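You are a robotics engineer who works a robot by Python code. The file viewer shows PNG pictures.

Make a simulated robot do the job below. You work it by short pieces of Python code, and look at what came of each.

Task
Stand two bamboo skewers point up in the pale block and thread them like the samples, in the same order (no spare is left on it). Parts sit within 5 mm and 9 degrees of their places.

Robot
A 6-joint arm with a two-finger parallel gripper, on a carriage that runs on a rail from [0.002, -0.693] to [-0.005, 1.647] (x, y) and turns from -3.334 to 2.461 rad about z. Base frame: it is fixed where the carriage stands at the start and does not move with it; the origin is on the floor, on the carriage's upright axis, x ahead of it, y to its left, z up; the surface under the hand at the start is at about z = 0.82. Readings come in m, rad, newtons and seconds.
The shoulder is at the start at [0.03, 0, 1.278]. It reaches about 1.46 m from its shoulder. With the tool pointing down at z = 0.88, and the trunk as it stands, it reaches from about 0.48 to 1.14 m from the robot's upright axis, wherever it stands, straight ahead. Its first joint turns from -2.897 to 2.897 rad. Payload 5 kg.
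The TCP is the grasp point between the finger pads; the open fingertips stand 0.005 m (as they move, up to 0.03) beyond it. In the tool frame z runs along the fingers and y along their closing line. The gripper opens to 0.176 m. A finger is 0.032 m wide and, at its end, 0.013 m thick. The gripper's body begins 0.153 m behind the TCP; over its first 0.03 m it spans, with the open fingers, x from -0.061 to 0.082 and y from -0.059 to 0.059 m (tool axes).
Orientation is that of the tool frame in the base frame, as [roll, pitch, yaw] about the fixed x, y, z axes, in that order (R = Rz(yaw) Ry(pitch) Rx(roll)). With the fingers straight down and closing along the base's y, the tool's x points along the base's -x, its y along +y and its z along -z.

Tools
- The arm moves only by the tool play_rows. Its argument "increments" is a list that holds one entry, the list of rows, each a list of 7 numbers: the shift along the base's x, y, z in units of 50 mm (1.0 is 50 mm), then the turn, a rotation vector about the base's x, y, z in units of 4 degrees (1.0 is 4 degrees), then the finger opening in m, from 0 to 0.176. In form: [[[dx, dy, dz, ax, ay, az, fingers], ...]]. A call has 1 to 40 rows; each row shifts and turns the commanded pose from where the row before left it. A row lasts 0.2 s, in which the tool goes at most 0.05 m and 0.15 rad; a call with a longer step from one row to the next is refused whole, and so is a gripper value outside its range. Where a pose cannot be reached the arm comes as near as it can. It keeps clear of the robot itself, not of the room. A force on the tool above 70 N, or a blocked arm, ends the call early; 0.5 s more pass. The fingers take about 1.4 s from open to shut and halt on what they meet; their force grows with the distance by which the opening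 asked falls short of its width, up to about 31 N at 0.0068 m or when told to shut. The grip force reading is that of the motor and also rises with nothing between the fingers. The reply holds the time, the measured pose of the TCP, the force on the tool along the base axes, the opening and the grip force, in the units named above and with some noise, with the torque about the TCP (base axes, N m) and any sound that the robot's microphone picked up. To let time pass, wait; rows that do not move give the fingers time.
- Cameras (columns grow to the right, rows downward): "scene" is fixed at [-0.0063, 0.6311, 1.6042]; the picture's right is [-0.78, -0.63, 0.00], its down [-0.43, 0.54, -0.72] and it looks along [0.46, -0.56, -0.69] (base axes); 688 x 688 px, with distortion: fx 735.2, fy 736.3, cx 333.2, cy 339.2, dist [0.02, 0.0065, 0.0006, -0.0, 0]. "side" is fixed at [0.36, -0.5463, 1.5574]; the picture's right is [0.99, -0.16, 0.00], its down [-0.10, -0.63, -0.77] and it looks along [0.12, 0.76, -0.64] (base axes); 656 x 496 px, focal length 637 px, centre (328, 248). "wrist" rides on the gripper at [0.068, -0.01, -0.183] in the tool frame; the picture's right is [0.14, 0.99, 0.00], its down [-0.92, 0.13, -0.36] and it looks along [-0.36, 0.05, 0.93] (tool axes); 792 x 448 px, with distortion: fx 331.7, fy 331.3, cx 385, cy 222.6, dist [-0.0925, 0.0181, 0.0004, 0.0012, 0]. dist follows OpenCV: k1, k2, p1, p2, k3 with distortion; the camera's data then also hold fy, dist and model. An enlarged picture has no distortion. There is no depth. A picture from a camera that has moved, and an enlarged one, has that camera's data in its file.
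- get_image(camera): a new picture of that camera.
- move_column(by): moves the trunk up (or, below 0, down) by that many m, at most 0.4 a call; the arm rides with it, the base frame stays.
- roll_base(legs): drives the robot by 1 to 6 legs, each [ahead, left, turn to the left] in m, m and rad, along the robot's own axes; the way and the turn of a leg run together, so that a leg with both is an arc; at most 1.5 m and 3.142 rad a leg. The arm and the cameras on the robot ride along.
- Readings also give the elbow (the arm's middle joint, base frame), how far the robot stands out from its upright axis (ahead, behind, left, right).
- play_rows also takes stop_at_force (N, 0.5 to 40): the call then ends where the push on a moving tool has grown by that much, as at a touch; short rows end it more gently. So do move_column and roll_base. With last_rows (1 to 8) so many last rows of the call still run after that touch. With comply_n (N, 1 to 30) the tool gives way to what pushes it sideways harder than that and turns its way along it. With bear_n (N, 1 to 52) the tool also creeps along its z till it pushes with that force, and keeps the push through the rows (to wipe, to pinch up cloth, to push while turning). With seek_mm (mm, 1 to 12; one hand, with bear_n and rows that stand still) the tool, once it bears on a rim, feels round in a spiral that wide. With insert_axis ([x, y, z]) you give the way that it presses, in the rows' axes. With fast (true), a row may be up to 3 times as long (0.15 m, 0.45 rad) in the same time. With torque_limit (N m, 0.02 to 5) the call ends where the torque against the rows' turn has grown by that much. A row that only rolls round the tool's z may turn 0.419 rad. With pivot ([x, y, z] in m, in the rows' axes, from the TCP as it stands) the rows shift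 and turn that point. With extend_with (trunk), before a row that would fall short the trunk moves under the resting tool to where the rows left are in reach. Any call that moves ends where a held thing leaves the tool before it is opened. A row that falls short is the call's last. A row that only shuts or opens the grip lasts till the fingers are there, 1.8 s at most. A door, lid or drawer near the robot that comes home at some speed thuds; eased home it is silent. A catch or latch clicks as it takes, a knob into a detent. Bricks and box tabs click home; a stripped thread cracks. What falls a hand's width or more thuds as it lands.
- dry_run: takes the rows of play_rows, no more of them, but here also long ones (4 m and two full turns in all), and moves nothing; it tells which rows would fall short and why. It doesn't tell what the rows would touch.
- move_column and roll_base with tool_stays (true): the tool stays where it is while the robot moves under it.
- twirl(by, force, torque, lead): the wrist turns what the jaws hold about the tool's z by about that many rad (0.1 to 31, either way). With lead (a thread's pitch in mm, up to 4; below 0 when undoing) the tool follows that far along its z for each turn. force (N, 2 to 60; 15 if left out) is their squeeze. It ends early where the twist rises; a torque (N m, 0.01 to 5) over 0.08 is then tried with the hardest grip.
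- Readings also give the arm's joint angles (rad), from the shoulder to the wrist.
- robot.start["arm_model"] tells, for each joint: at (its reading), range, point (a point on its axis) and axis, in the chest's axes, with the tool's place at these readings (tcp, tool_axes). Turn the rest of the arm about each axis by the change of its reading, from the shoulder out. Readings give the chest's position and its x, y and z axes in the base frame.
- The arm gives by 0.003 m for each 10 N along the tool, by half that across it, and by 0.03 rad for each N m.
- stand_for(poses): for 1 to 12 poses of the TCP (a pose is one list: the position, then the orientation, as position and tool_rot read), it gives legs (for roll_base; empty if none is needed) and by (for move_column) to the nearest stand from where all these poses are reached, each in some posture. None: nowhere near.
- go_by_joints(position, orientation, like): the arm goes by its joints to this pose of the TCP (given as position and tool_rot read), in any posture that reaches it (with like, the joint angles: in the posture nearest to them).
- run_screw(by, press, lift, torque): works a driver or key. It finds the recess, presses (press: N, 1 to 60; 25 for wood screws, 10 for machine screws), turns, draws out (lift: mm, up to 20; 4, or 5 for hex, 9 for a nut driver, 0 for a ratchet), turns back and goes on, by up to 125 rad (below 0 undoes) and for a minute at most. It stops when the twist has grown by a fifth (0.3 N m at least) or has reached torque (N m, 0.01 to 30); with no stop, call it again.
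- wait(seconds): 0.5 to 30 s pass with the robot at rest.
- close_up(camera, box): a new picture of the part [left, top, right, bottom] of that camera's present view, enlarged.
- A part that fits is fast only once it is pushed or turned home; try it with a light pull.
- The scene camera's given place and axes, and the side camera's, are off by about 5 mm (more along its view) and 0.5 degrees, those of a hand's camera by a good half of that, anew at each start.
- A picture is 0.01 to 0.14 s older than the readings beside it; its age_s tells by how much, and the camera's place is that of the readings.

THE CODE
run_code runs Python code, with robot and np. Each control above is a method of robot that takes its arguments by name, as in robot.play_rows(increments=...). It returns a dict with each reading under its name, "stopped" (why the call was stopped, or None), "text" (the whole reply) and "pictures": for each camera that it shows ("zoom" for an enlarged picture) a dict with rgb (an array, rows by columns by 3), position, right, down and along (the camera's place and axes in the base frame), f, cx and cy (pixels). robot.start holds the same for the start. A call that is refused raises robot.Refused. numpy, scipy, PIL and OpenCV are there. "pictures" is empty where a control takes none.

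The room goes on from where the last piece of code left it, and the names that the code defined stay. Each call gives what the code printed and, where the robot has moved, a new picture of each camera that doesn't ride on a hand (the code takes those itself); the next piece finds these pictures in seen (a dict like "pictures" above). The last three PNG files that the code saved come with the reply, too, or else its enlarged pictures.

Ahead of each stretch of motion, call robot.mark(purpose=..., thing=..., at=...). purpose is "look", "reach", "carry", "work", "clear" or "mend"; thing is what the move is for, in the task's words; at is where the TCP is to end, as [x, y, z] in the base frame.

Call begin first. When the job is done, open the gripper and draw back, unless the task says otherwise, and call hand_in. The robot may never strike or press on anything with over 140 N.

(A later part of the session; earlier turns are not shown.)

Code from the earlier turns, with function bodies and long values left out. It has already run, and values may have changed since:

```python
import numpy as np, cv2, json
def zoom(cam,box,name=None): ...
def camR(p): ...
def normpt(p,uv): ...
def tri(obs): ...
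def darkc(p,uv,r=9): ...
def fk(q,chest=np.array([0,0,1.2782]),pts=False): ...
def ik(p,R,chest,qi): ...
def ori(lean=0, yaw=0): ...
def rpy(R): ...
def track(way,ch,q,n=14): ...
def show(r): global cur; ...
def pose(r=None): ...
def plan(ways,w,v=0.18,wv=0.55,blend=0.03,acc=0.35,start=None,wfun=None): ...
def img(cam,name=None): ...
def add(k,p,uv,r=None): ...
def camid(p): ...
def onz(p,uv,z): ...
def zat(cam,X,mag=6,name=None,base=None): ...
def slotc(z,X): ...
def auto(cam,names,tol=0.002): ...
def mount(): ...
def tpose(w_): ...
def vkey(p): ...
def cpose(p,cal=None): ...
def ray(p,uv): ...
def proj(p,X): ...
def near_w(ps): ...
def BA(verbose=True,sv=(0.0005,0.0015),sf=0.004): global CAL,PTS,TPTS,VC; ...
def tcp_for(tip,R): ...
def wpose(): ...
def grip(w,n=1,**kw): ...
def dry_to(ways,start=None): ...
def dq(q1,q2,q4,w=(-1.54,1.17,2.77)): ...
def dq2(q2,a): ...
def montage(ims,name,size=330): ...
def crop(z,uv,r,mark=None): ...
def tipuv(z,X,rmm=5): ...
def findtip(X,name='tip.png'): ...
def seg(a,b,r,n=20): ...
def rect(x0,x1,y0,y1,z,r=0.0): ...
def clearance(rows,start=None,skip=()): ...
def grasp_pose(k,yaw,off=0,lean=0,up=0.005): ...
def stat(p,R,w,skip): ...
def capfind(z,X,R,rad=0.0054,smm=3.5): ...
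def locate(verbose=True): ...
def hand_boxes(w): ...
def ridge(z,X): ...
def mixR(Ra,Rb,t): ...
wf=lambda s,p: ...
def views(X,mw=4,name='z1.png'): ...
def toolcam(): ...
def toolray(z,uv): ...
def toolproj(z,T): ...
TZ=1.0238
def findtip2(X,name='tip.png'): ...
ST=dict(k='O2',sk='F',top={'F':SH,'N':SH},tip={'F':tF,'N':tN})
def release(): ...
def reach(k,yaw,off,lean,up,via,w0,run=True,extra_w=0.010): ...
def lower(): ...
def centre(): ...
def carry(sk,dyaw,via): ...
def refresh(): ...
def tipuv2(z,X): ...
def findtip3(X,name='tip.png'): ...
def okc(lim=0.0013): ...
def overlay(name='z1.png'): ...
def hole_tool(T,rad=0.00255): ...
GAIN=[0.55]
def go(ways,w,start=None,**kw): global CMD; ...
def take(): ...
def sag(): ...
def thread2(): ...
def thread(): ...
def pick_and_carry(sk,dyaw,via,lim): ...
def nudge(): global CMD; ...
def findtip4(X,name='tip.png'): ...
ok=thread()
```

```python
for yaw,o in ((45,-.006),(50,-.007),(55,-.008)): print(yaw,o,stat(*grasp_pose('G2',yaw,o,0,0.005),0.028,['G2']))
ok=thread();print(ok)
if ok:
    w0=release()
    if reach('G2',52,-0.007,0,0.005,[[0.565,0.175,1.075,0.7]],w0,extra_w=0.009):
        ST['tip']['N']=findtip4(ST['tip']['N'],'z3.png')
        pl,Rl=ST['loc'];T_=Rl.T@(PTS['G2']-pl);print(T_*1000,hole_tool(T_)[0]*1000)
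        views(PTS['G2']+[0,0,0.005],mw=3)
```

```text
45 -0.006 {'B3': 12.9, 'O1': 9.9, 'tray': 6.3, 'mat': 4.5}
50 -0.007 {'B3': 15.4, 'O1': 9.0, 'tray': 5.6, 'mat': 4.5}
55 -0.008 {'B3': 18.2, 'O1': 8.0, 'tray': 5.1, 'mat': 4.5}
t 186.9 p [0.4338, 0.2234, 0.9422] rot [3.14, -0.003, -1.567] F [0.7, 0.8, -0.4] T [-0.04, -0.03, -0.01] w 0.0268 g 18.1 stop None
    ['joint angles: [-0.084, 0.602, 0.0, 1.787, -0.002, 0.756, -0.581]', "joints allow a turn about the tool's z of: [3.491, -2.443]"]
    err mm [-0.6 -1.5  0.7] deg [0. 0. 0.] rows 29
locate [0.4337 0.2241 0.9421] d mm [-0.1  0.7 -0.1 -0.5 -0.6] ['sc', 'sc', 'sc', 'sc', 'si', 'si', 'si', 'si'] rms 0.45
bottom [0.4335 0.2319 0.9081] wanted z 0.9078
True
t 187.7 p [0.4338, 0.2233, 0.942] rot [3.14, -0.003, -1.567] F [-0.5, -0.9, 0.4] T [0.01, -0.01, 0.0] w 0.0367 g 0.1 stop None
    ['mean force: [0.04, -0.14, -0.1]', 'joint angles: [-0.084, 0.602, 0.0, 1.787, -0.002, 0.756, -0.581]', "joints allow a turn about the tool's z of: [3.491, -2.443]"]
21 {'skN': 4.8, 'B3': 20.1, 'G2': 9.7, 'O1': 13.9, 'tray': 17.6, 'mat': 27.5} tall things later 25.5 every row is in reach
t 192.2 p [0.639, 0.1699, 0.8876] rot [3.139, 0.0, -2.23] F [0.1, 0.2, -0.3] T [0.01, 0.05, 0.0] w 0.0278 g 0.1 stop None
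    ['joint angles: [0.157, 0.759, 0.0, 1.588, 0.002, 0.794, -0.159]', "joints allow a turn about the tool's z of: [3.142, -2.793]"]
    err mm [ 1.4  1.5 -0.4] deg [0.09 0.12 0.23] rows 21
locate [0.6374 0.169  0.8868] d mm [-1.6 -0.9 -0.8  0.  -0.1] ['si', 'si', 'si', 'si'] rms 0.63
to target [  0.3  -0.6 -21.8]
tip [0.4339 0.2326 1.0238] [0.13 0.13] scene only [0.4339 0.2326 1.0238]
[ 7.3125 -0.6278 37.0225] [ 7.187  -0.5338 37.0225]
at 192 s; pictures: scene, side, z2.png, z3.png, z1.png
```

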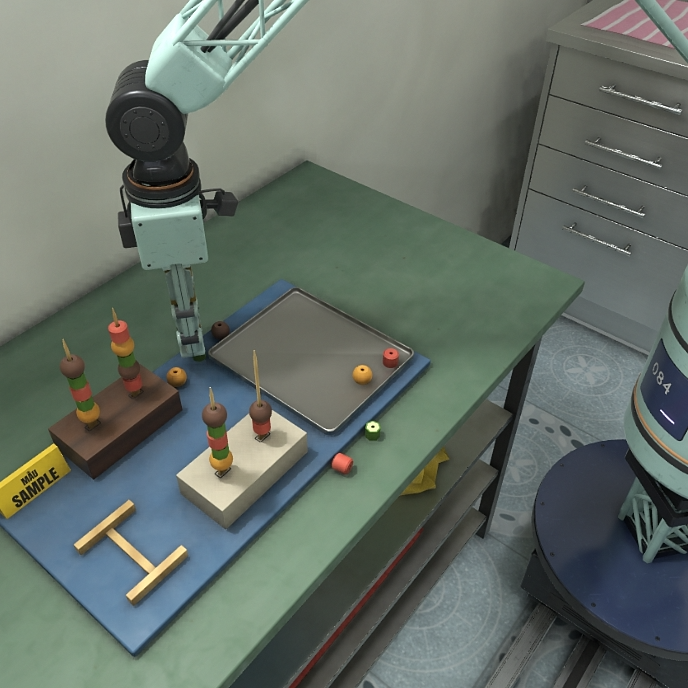

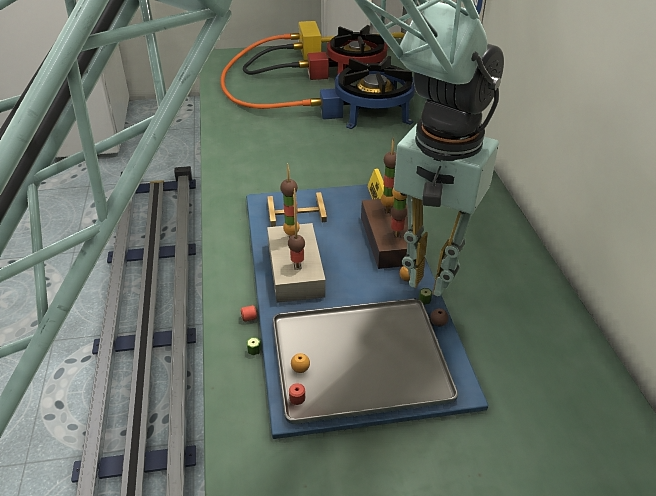

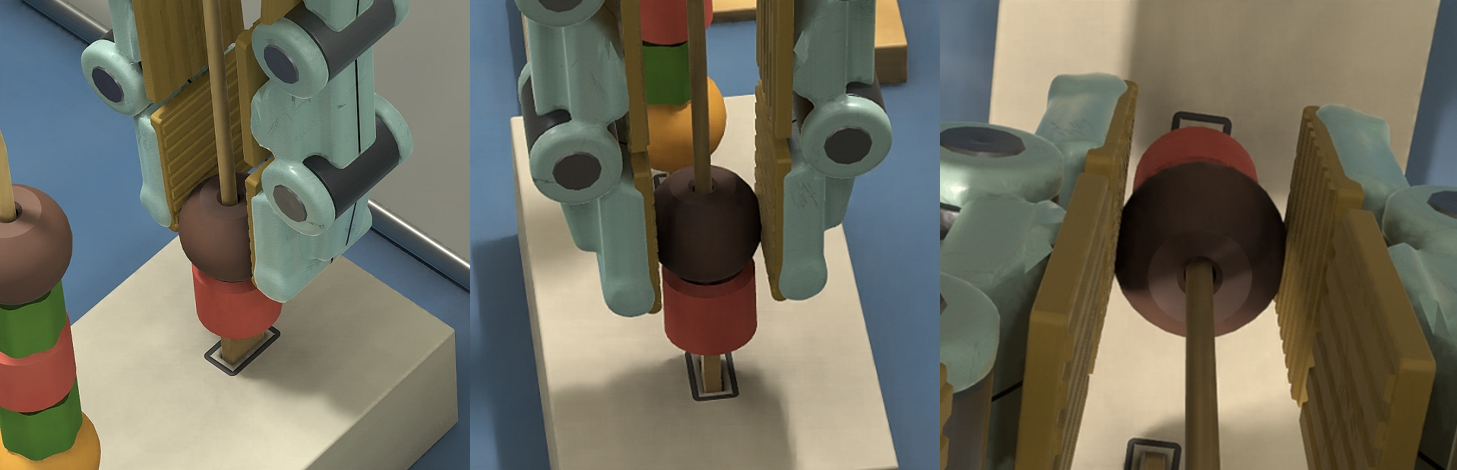

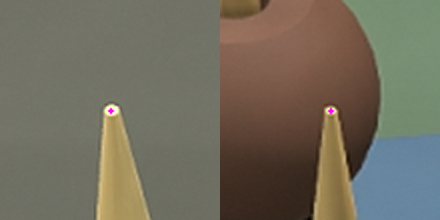

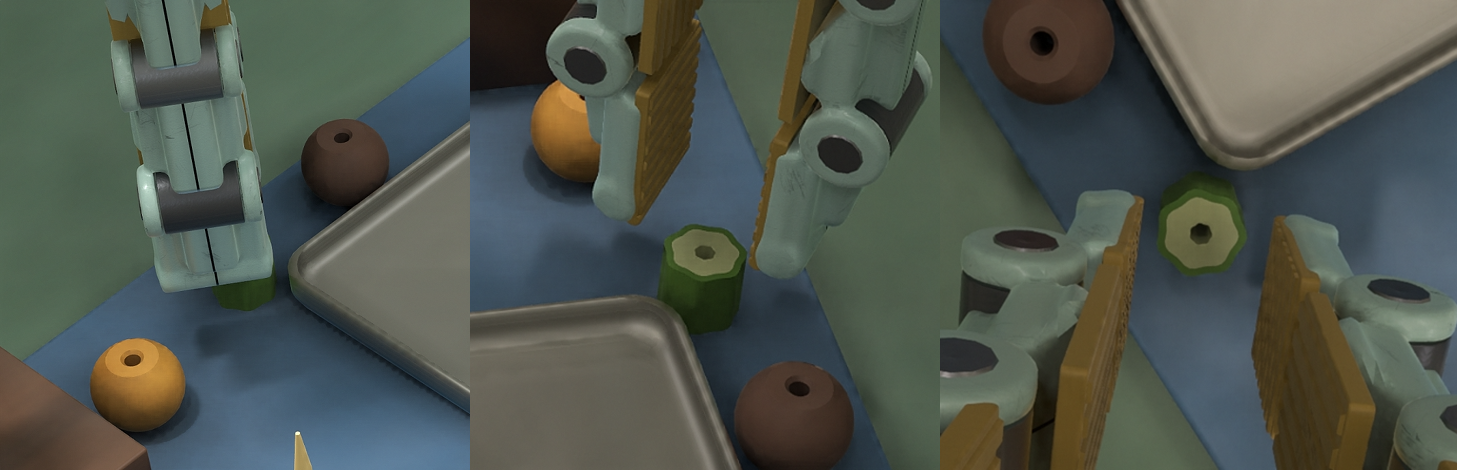

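```python
pick_and_carry('N',35,[[0.535,0.195,0.022,0.7]],0.0016)
```

```text
t 193.7 p [0.639, 0.1708, 0.8659] rot [3.139, 0.002, -2.23] F [0.6, 0.3, 0.6] T [-0.04, 0.03, -0.02] w 0.0278 g 0.1 stop None
    ['joint angles: [0.157, 0.782, 0.0, 1.595, 0.002, 0.764, -0.161]', "joints allow a turn about the tool's z of: [3.142, -2.793]"]
    err mm [1.4 2.4 0.9] deg [0.18 0.05 0.23] rows 6
locate [0.6384 0.1696 0.8652] d mm [-0.6 -1.2 -0.7  0.  -0. ] ['si', 'si', 'si', 'si'] rms 0.49
hole in tool [ 8.4005 -0.1324 15.4166] [ 8.3794 -0.1055 15.4166] fingertip over floor 0.0052
t 194.6 p [0.639, 0.1707, 0.8661] rot [3.139, 0.001, -2.238] F [0.5, -0.5, 0.8] T [0.04, -0.04, 0.01] w 0.02 g 23.4 stop None
    ['mean force: [0.09, -0.05, 0.12]', 'joint angles: [0.157, 0.782, 0.0, 1.595, 0.002, 0.764, -0.152]', "joints allow a turn about the tool's z of: [3.142, -2.793]"]
after closing [ 8.2787 -0.0381 15.4166]
18 {'skN': 12.0, 'B3': 20.8, 'O1': 14.4, 'tray': 1.9, 'mat': 5.7} every row is in reach
t 198.7 p [0.4343, 0.2403, 1.0656] rot [3.14, 0.004, -1.628] F [0.1, 0.1, 0.1] T [-0.01, 0.03, 0.0] w 0.02 g 24.1 stop None
    ['joint angles: [-0.094, 0.508, 0.0, 1.656, 0.003, 0.976, -0.515]', "joints allow a turn about the tool's z of: [3.491, -2.443]"]
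    err mm [ 0.1 -0.7  0.7] deg [ 0.11 -0.06 -0.51] rows 18
locate [0.4331 0.24   1.0659] d mm [-1.2 -0.3  0.3 -0.5 -0.5] ['sc', 'sc', 'sc', 'sc', 'si', 'si', 'si', 'si'] rms 0.44
bottom - tip [-1.1379 -0.8446  7.9561] hole [ 8.0907  0.0179 16.3166]
side check mm [-0.39  0.07]
True
at 199 s; pictures: scene, side, z1.png, z3.png
```

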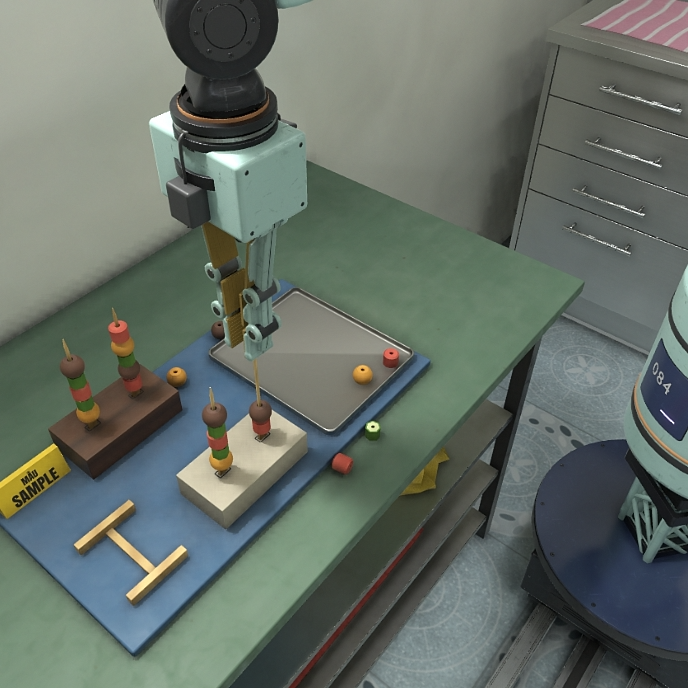

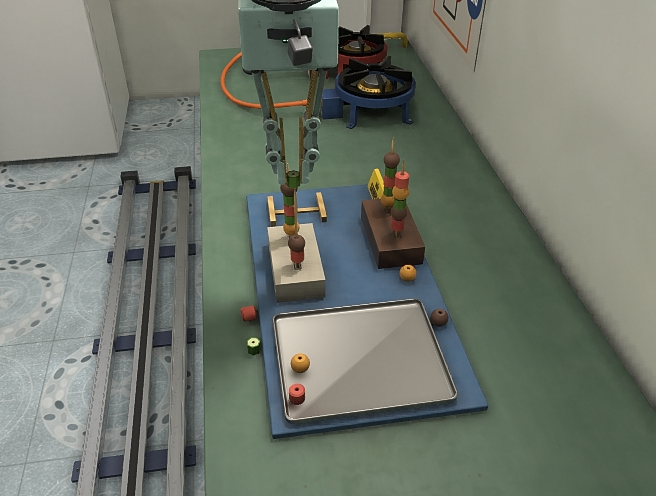

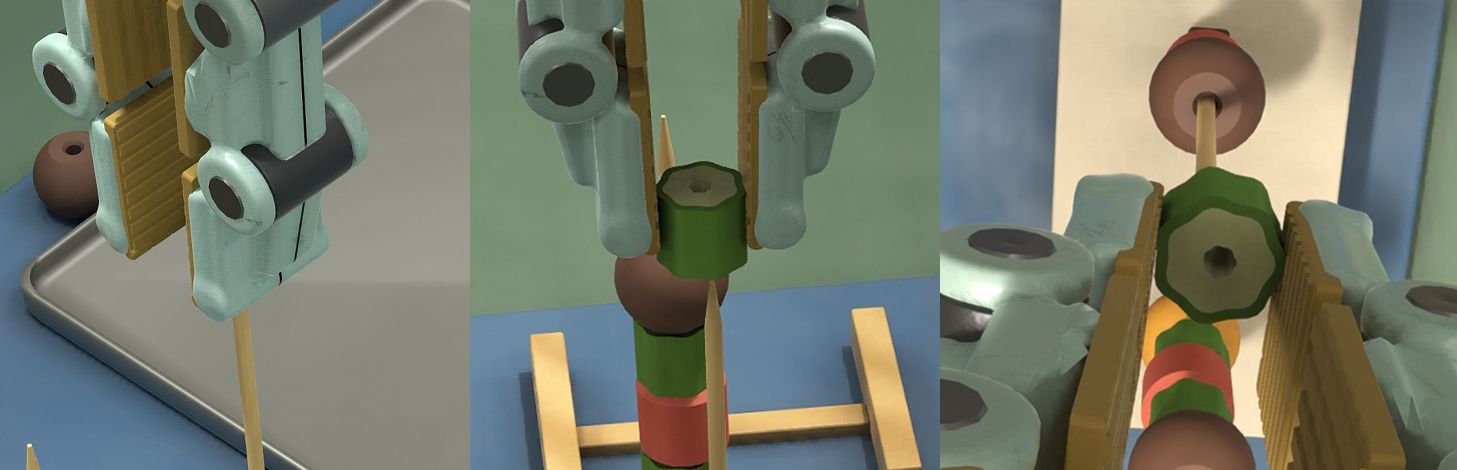

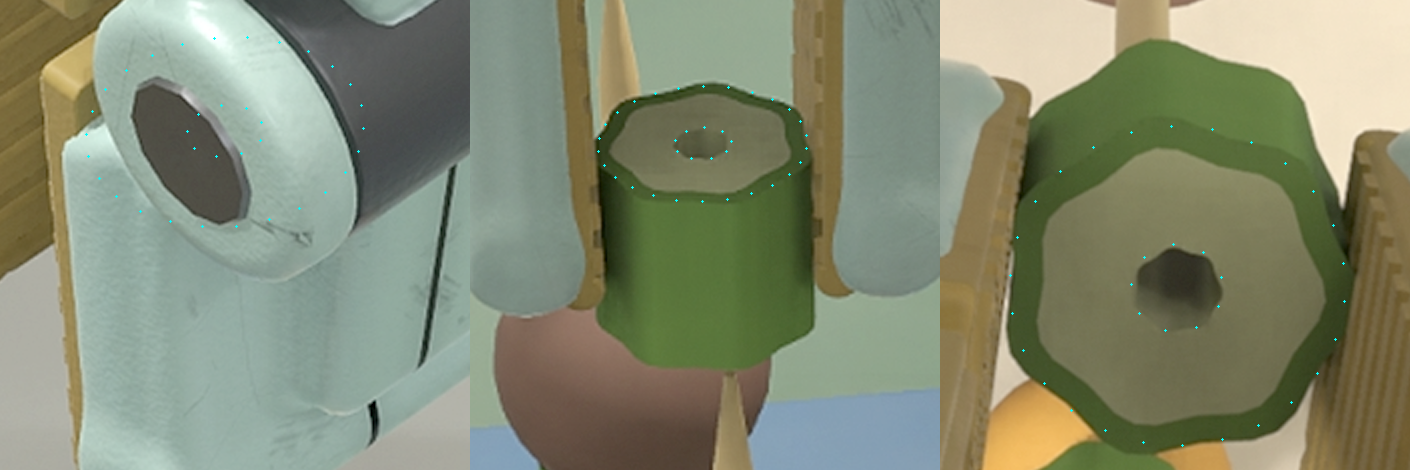

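```python
ok=thread();print(ok)
if ok:
    w0=release()
    if reach('O3',5,-0.003,0,0.006,[[0.42,0.10,1.07,0.75]],w0):
        pl,Rl=ST['loc'];T_=Rl.T@(PTS['O3']-pl);print(T_*1000,hole_tool(T_)[0]*1000)
        views(PTS['O3']+[0,0,0.005],mw=3)
        ST['tip']['N']=findtip4(ST['tip']['N'],'z3.png')
```

```text
t 204.0 p [0.4343, 0.2399, 0.9653] rot [3.14, 0.003, -1.618] F [0.5, 0.2, -0.4] T [0.01, -0.05, 0.02] w 0.02 g 23.7 stop None
    ['joint angles: [-0.093, 0.593, 0.0, 1.742, 0.003, 0.805, -0.525]', "joints allow a turn about the tool's z of: [3.491, -2.443]"]
    err mm [-0.2 -1.2  0.2] deg [ 0.05 -0.06  0.06] rows 25
locate [0.4345 0.2403 0.9662] d mm [ 0.2  0.4  0.9 -0.5 -0.5] ['sc', 'sc', 'sc', 'sc', 'si', 'si', 'si', 'si'] rms 0.53
bottom [0.4342 0.2319 0.9321] wanted z 0.9313
True
t 204.8 p [0.4343, 0.2398, 0.9651] rot [3.14, 0.003, -1.618] F [-0.6, 0.2, -0.3] T [-0.01, 0.03, -0.02] w 0.03 g 0.1 stop None
    ['mean force: [-0.15, -0.15, 0.11]', 'joint angles: [-0.093, 0.593, 0.0, 1.742, 0.003, 0.805, -0.525]', "joints allow a turn about the tool's z of: [3.491, -2.443]"]
23 {'skN': 5.3, 'O3': 15.3, 'R2': 16.9} tall things later 26.2 every row is in reach
t 209.8 p [0.4185, 0.0505, 0.8984] rot [-3.135, 0.0, -3.056] F [0.1, 0.7, -0.5] T [0.0, -0.02, 0.0] w 0.037 g 0.1 stop None
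    ['joint angles: [0.049, 0.501, 0.0, 2.154, -0.01, 0.492, 0.784]', "joints allow a turn about the tool's z of: [2.269, -3.665]"]
    err mm [-0.4  0.7  0.4] deg [-0.38 -0.03 -0.1 ] rows 23
locate [0.4185 0.0502 0.8985] d mm [-0.  -0.3  0.1 -0.   0.1] ['sc', 'sc', 'sc', 'sc'] rms 0.14
to target [  0.4  -0.5 -28.5]
[ 2.6445 -0.2578 40.4113] [ 3.2072 -0.0865 40.4113]
tip [0.4343 0.2329 1.0243] [0.28 0.28] scene only [0.4342 0.2326 1.0238]
at 210 s; pictures: scene, side, z2.png, z1.png, z3.png
```

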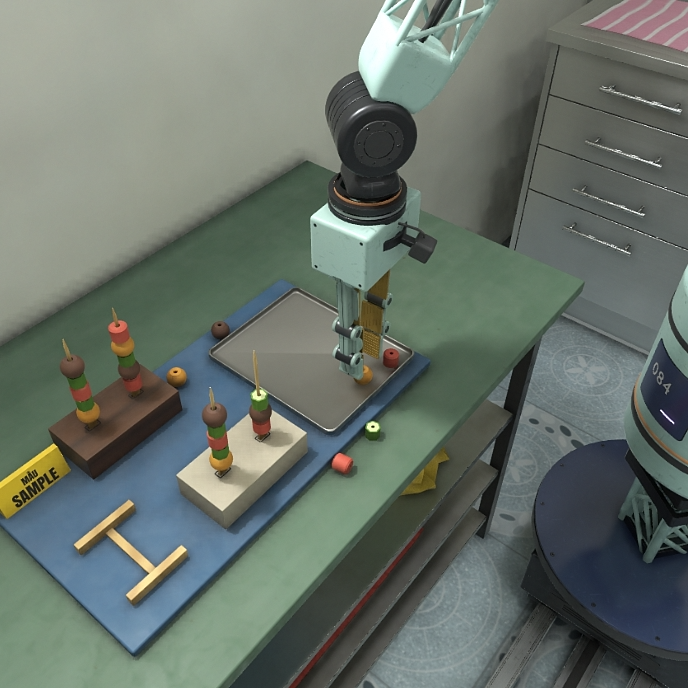

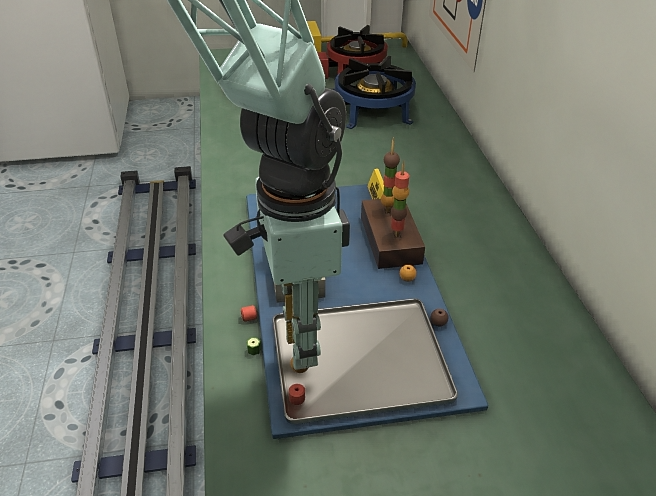

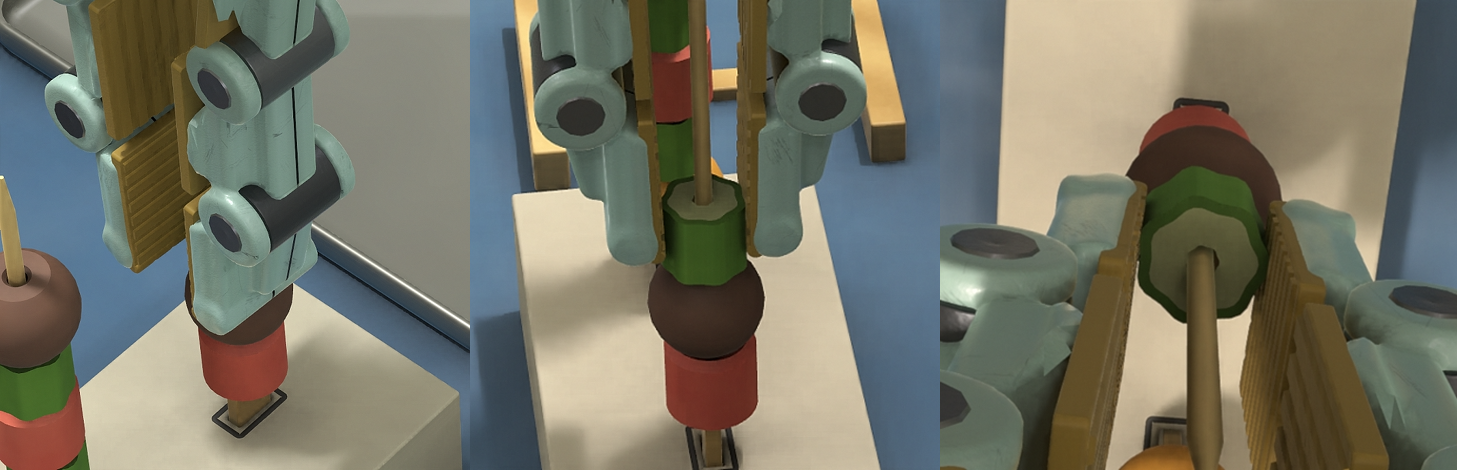

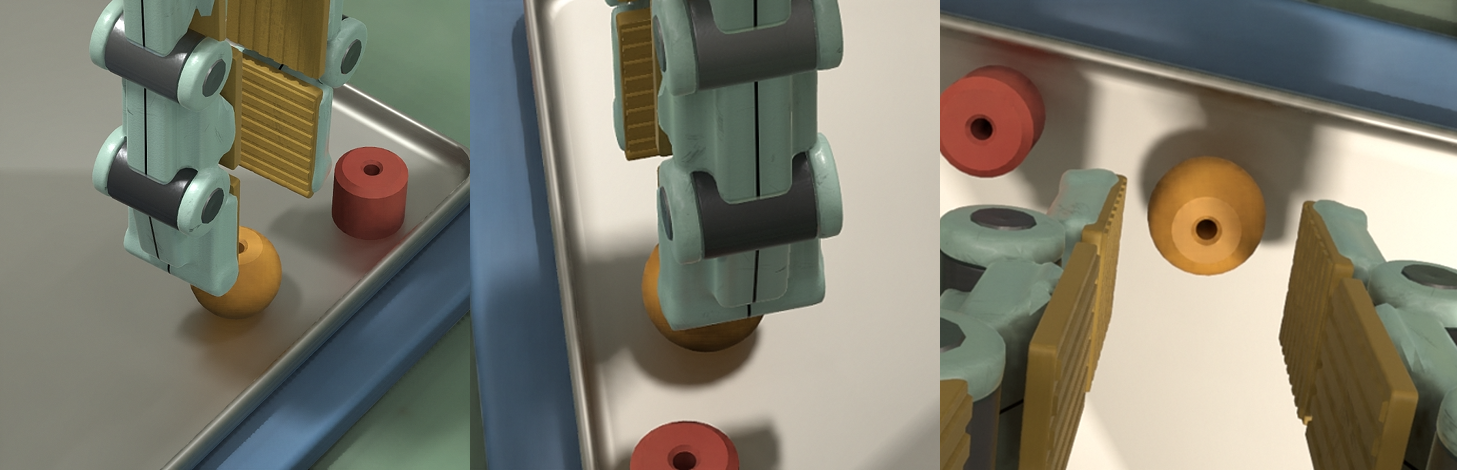

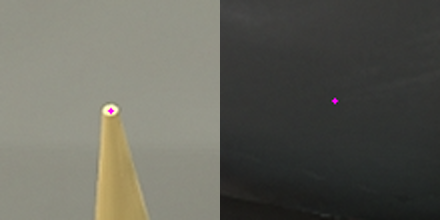

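```python
pick_and_carry('N',80,[[0.425,0.135,0.022,0.7]],0.0008)
```

```text
t 211.5 p [0.4175, 0.0494, 0.8699] rot [-3.136, 0.0, -3.057] F [1.1, 0.4, -0.7] T [-0.01, 0.03, 0.0] w 0.037 g 0.0 stop None
    ['joint angles: [0.051, 0.543, 0.0, 2.168, -0.01, 0.435, 0.784]', "joints allow a turn about the tool's z of: [2.269, -3.665]"]
    err mm [-1.4 -0.4 -0.1] deg [-0.32 -0.03 -0.15] rows 7
locate [0.4186 0.0506 0.8697] d mm [ 1.1  1.2 -0.2  0.   0. ] ['sc', 'sc', 'sc', 'sc'] rms 0.6
hole in tool [ 2.8485 -0.8417 11.6532] [ 3.5951 -0.2127 11.6532] fingertip over floor 0.0057
t 212.4 p [0.4175, 0.0492, 0.87] rot [3.14, -0.005, -3.055] F [-0.2, 0.4, -0.2] T [0.0, 0.0, 0.01] w 0.0274 g 18.1 stop None
    ['mean force: [0.03, -0.06, -0.13]', 'joint angles: [0.056, 0.541, 0.0, 2.169, 0.01, 0.433, 0.759]', "joints allow a turn about the tool's z of: [2.269, -3.665]"]
after closing [ 3.6241 -0.0081 11.6532]
19 {'skN': 14.9, 'R2': 13.0, 'tray': 13.5} every row is in reach
t 216.6 p [0.4342, 0.2357, 1.0667] rot [3.141, -0.003, -1.656] F [-0.1, 0.1, -1.1] T [0.0, 0.01, 0.0] w 0.0274 g 17.7 stop None
    ['joint angles: [-0.089, 0.506, 0.0, 1.658, 0.0, 0.981, -0.483]', "joints allow a turn about the tool's z of: [3.491, -2.443]"]
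    err mm [ 0.1 -0.3  1.3] deg [-0.14  0.37  0.27] rows 19
locate [0.4353 0.2357 1.0652] d mm [ 1.1  0.  -1.5 -0.6 -0.7] ['sc', 'sc', 'sc', 'sc', 'si', 'si', 'si', 'si'] rms 0.73
bottom - tip [ 1.0509 -0.3224  6.7482] hole [ 3.3359  0.0545 12.5532]
side check mm [-0.65 -0.74]
True
at 217 s; pictures: scene, side, z1.png, z3.png
```

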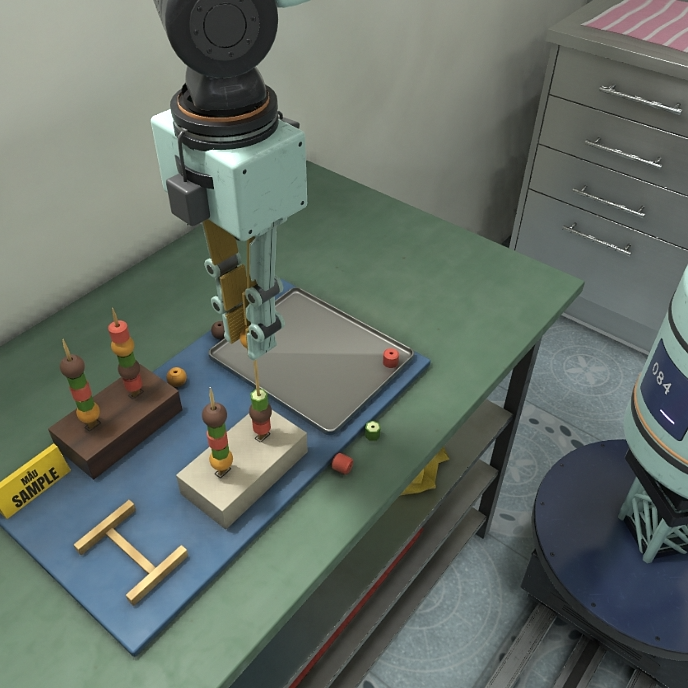

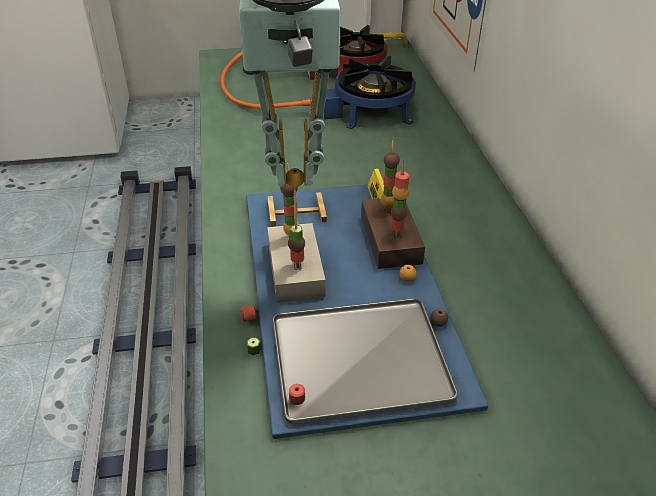

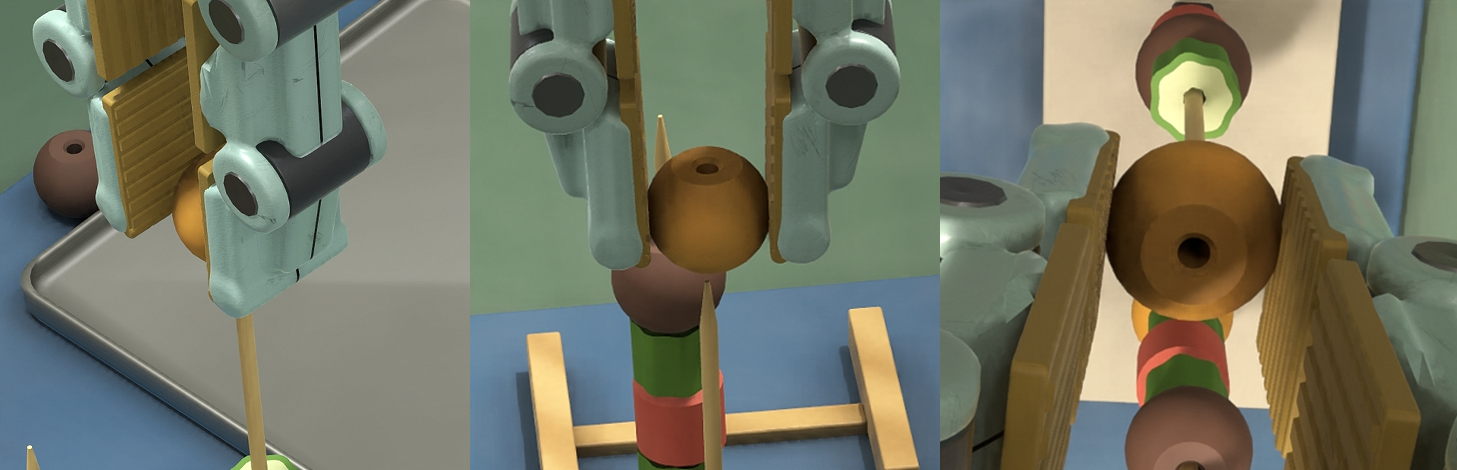

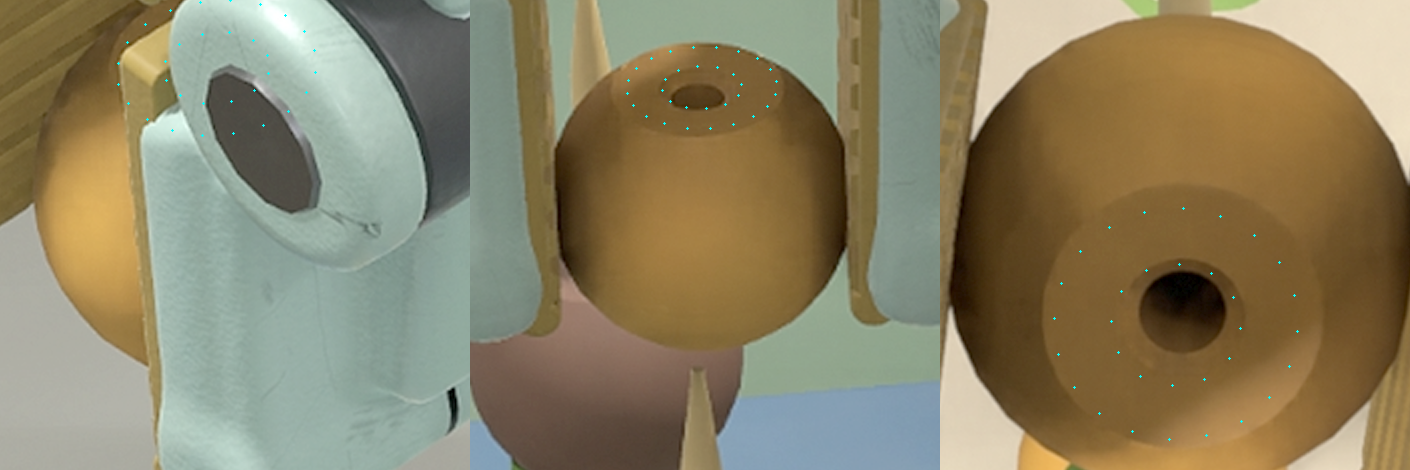

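```python
ST['BOT']=ST['BOT']+[0.0002,0.0003,0]
print(stat(*grasp_pose('R2',0,-0.005,0,0.008),0.032,['R2']))
ok=thread();print(ok)
if ok:
    w0=release()
    if reach('R2',0,-0.005,0,0.008,[[0.417,0.075,1.07,0.7]],w0):
        pl,Rl=ST['loc'];T_=Rl.T@(PTS['R2']-pl);print(T_*1000,hole_tool(T_)[0]*1000)
        views(PTS['R2']+[0,0,0.005],mw=3)
        ST['tip']['N']=findtip4(ST['tip']['N'],'z3.png')
```

```text
{'tray': 8.4, 'mat': 23.8}
t 221.1 p [0.4357, 0.2353, 0.9836] rot [-3.137, 0.003, -1.66] F [1.0, 0.3, -0.3] T [-0.03, 0.05, 0.0] w 0.0274 g 17.5 stop None
    ['joint angles: [-0.091, 0.571, 0.0, 1.737, -0.005, 0.829, -0.478]', "joints allow a turn about the tool's z of: [3.491, -2.443]"]
    err mm [ 1.3 -0.9 -0. ] deg [0.18 0.04 0.04] rows 21
locate [0.4353 0.2361 0.9839] d mm [-0.4  0.8  0.3 -0.6 -0.7] ['sc', 'sc', 'sc', 'sc', 'si', 'si', 'si', 'si'] rms 0.45
bottom [0.435  0.2327 0.9492] wanted z 0.9493
True
t 221.7 p [0.4354, 0.2349, 0.9835] rot [-3.137, 0.005, -1.66] F [0.3, 0.3, -0.4] T [0.0, 0.02, 0.02] w 0.0374 g 0.0 stop None
    ['mean force: [-0.06, 0.02, -0.27]', 'joint angles: [-0.093, 0.571, 0.0, 1.74, -0.005, 0.827, -0.478]', "joints allow a turn about the tool's z of: [3.491, -2.443]"]
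23 {'skN': 3.9, 'R2': 12.5, 'tray': 26.4} tall things later 30 every row is in reach
t 226.6 p [0.4098, -0.0033, 0.8953] rot [3.141, -0.001, -3.14] F [1.9, 0.8, -0.2] T [-0.04, 0.01, 0.0] w 0.0321 g 0.0 stop None
    ['joint angles: [0.105, 0.463, 0.0, 2.257, 0.007, 0.424, 0.798]', "joints allow a turn about the tool's z of: [2.094, -3.84]"]
    err mm [-0.3  0.2 -0.7] deg [0.03 0.06 0.09] rows 23
locate [ 0.4095 -0.0038  0.8954] d mm [-0.3 -0.5  0.1 -0.1 -0.1] ['sc', 'sc', 'sc', 'sc'] rms 0.19
to target [  0.7   0.2 -23.4]
[ 4.3103  0.2039 38.5587] [ 4.5948  0.3821 38.5587]
tip [0.4356 0.2326 1.024 ] [0.28 0.28] scene only [0.4352 0.2324 1.0238]
at 227 s; pictures: scene, side, z2.png, z1.png, z3.png
```

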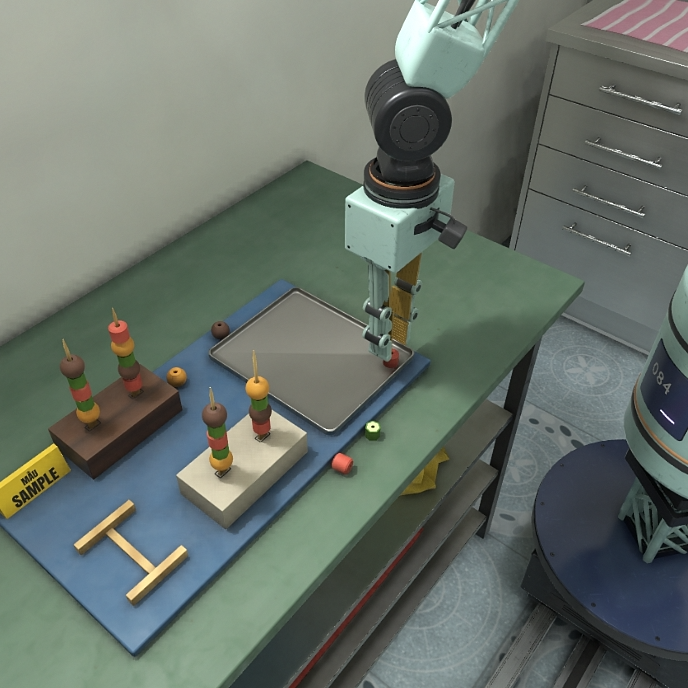

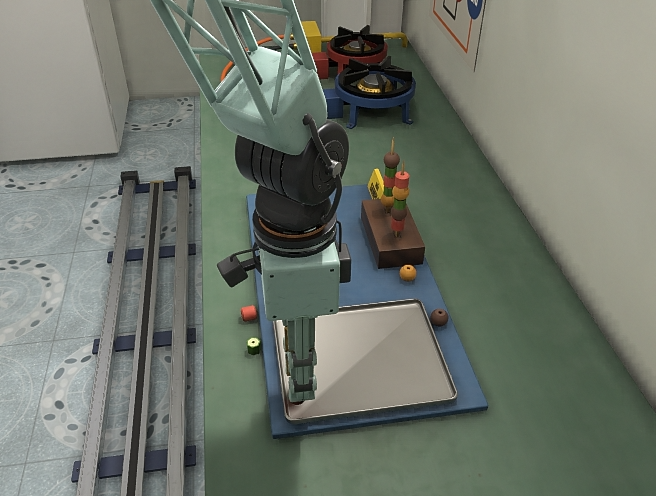

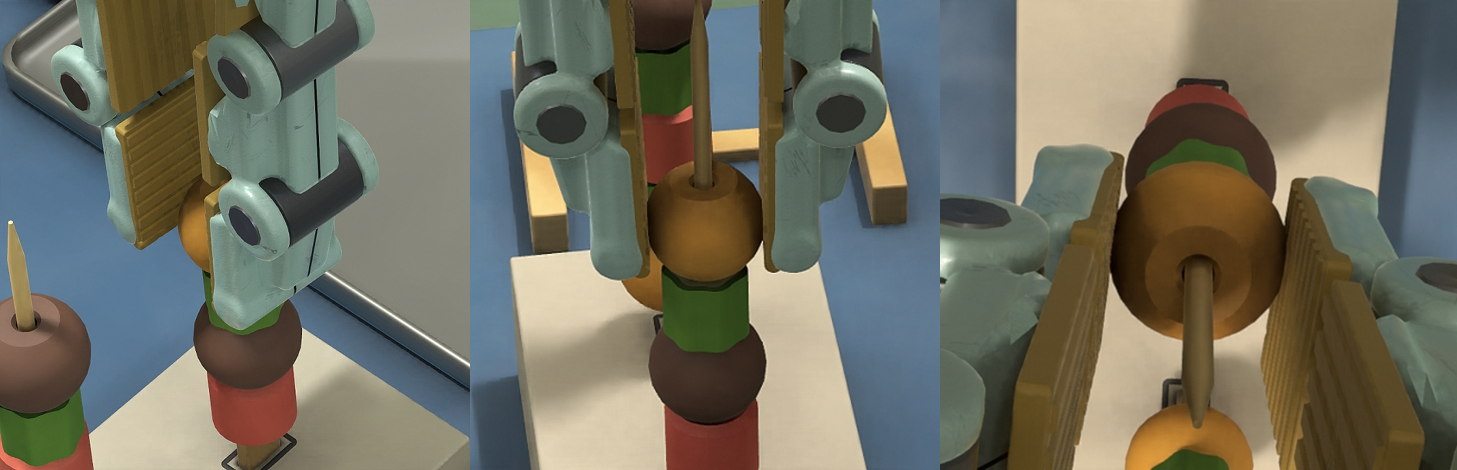

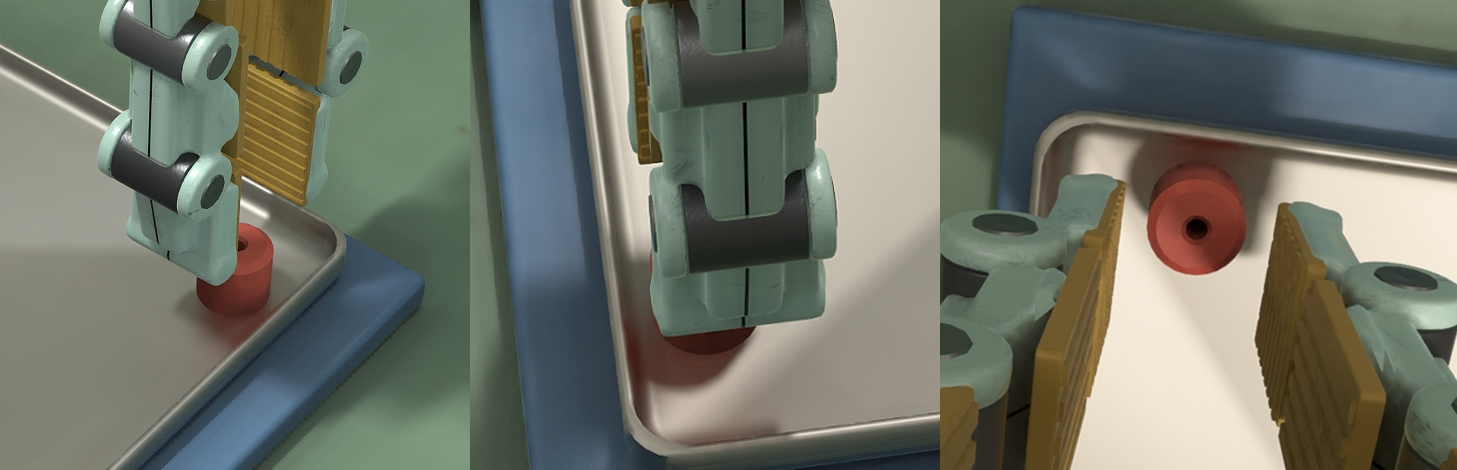

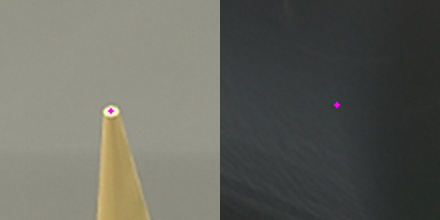

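```python
pick_and_carry('N',85,[[0.423,0.125,0.022,0.7]],0.0016)
```

```text
t 228.2 p [0.4103, -0.0028, 0.872] rot [3.139, 0.001, -3.14] F [0.4, 0.0, 1.1] T [-0.02, 0.03, 0.01] w 0.0321 g 0.0 stop None
    ['joint angles: [0.105, 0.499, 0.0, 2.265, 0.007, 0.375, 0.798]', "joints allow a turn about the tool's z of: [2.094, -3.84]"]
    err mm [0.2 0.7 0. ] deg [ 0.15 -0.06  0.09] rows 6
locate [ 0.4108 -0.0025  0.872 ] d mm [ 0.5  0.3 -0.  -0.  -0.2] ['sc', 'sc', 'sc', 'sc'] rms 0.3
hole in tool [ 5.7117 -1.0215 15.1155] [ 6.1126 -0.7968 15.1155] fingertip over floor 0.008
t 229.3 p [0.4102, -0.0029, 0.8721] rot [3.139, 0.001, -3.14] F [1.1, -0.2, 0.6] T [0.02, 0.0, 0.03] w 0.022 g 18.3 stop None
    ['mean force: [-0.05, -0.28, 0.07]', 'joint angles: [0.105, 0.501, 0.0, 2.265, 0.007, 0.375, 0.798]', "joints allow a turn about the tool's z of: [2.094, -3.84]"]
after closing [ 6.0127  0.0621 15.1155]
20 {'skN': 14.8, 'tray': 9.4} every row is in reach
t 233.7 p [0.4336, 0.2364, 1.0683] rot [3.138, 0.001, -1.66] F [0.2, 0.5, -0.3] T [0.01, -0.01, -0.01] w 0.022 g 18.2 stop None
    ['joint angles: [-0.089, 0.503, 0.0, 1.655, 0.003, 0.984, -0.482]', "joints allow a turn about the tool's z of: [3.491, -2.443]"]
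    err mm [-2.1 -1.9  0.6] deg [ 0.01  0.06 -0.2 ] rows 20
locate [0.4345 0.2366 1.0692] d mm [ 0.9  0.2  0.9 -0.4 -0.6] ['sc', 'sc', 'sc', 'sc', 'si', 'si', 'si', 'si'] rms 0.46
bottom - tip [-1.3106 -1.6853  8.5319] hole [ 5.679   0.0573 16.0155]
side check mm [-0.27 -0.39]
True
at 234 s; pictures: scene, side, z1.png, z3.png
```

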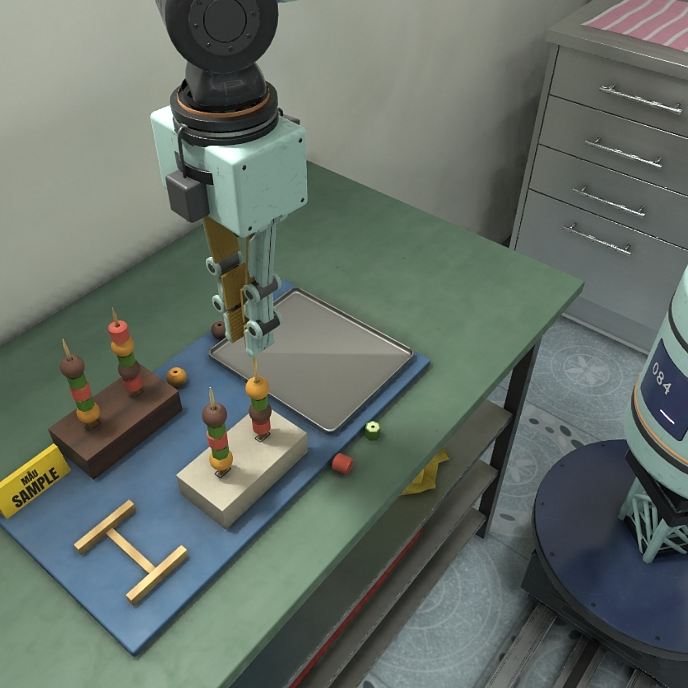

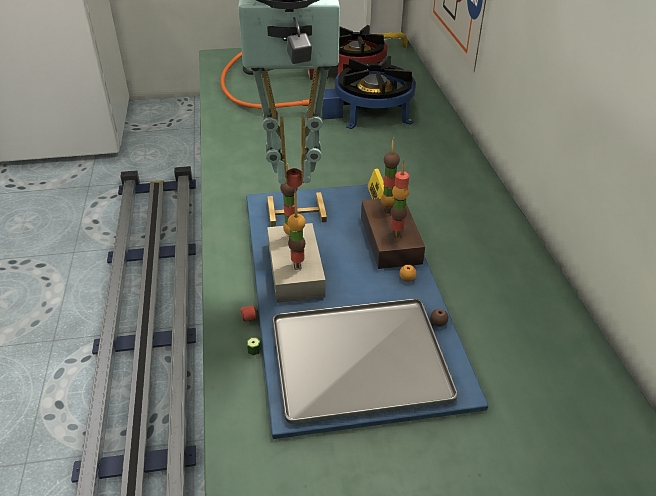

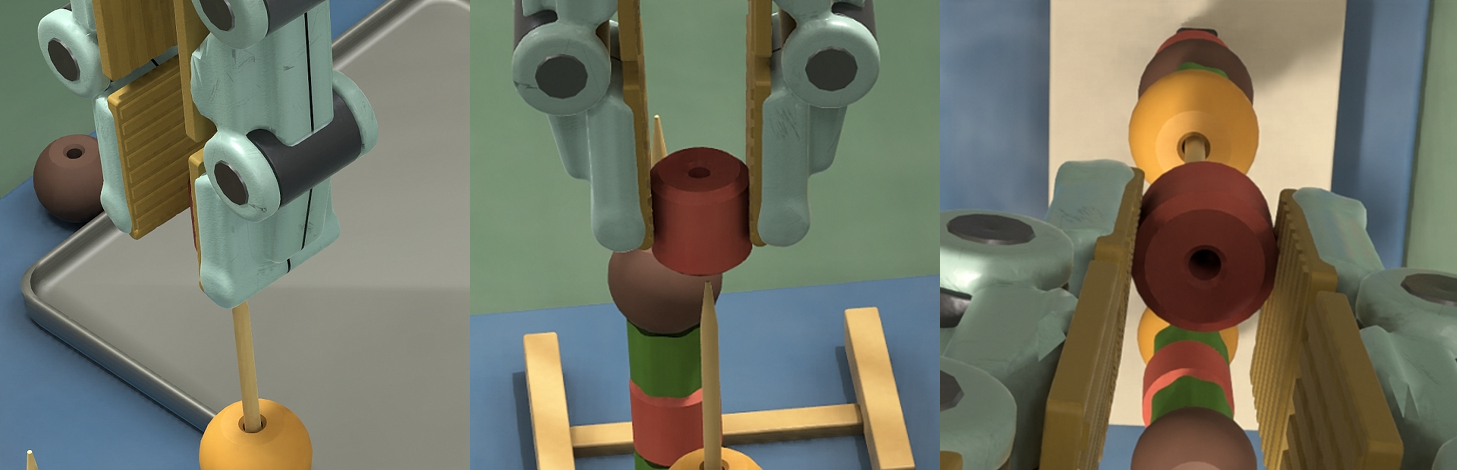

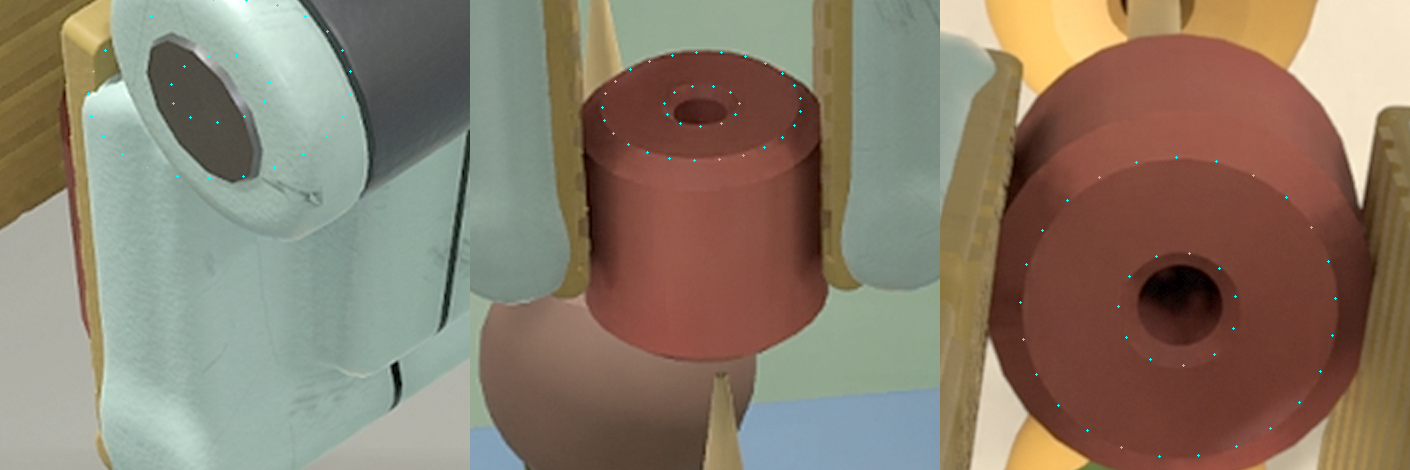

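```python
GAIN[0]=0.55
ok=thread();print(ok)
if ok:
    w0=release();p,R=pose();endp=[0.50,0.05,1.16]
    robot.mark(purpose='clear',thing='finished skewers',at=endp)
    s0=1.09-p[2]
    ways=[([p[0],p[1],1.11],R),(endp,R)];kw=dict(v=0.16,acc=0.15,blend=[0.035],wfun=lambda s,pp:w0 if s<s0 else 0.10)
    rows=plan(ways,0.1,**kw);print(clearance(rows));t=robot.dry_run(increments=[rows])['text'];print(t)
    if t.startswith('every'):
        go(ways,0.1,**kw)
        fa=zoom('scene',[40,270,320,550],'z1.png');fb=zoom('side',[230,130,460,304],'z3.png')
```

```text
t 237.5 p [0.435, 0.238, 1.0097] rot [3.138, 0.001, -1.66] F [-0.5, 0.1, 0.2] T [0.03, 0.03, -0.03] w 0.022 g 18.0 stop None
    ['joint angles: [-0.091, 0.553, 0.0, 1.705, 0.003, 0.885, -0.482]', "joints allow a turn about the tool's z of: [3.491, -2.443]"]
    err mm [ 0.  -0.5 -0.2] deg [ 0.01  0.06 -0.2 ] rows 16
locate [0.435  0.2388 1.0104] d mm [ 0.   0.8  0.7 -0.4 -0.5] ['sc', 'sc', 'sc', 'sc', 'si', 'si', 'si', 'si'] rms 0.48
bottom [0.4345 0.2329 0.9736] wanted z 0.9733
True
t 238.3 p [0.4351, 0.238, 1.0097] rot [3.138, 0.001, -1.654] F [-0.6, 0.0, -0.3] T [-0.01, -0.02, 0.0] w 0.0318 g 0.1 stop None
    ['mean force: [-0.08, 0.17, 0.17]', 'joint angles: [-0.091, 0.553, 0.0, 1.705, 0.003, 0.885, -0.49]', "joints allow a turn about the tool's z of: [3.491, -2.443]"]
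{'skN': 4.6}
every row is in reach
t 241.7 p [0.5007, 0.0529, 1.1603] rot [3.139, 0.003, -1.652] F [0.3, -0.5, 0.3] T [0.03, -0.01, 0.01] w 0.0992 g 0.0 stop None
    ['joint angles: [0.145, 0.3, 0.0, 1.784, 0.005, 1.058, -0.728]', "joints allow a turn about the tool's z of: [3.665, -2.269]"]
    err mm [0.7 2.9 0.3] deg [ 0.11 -0.07  0.11] rows 15
at 242 s; pictures: scene, side, z2.png, z1.png, z3.png
```

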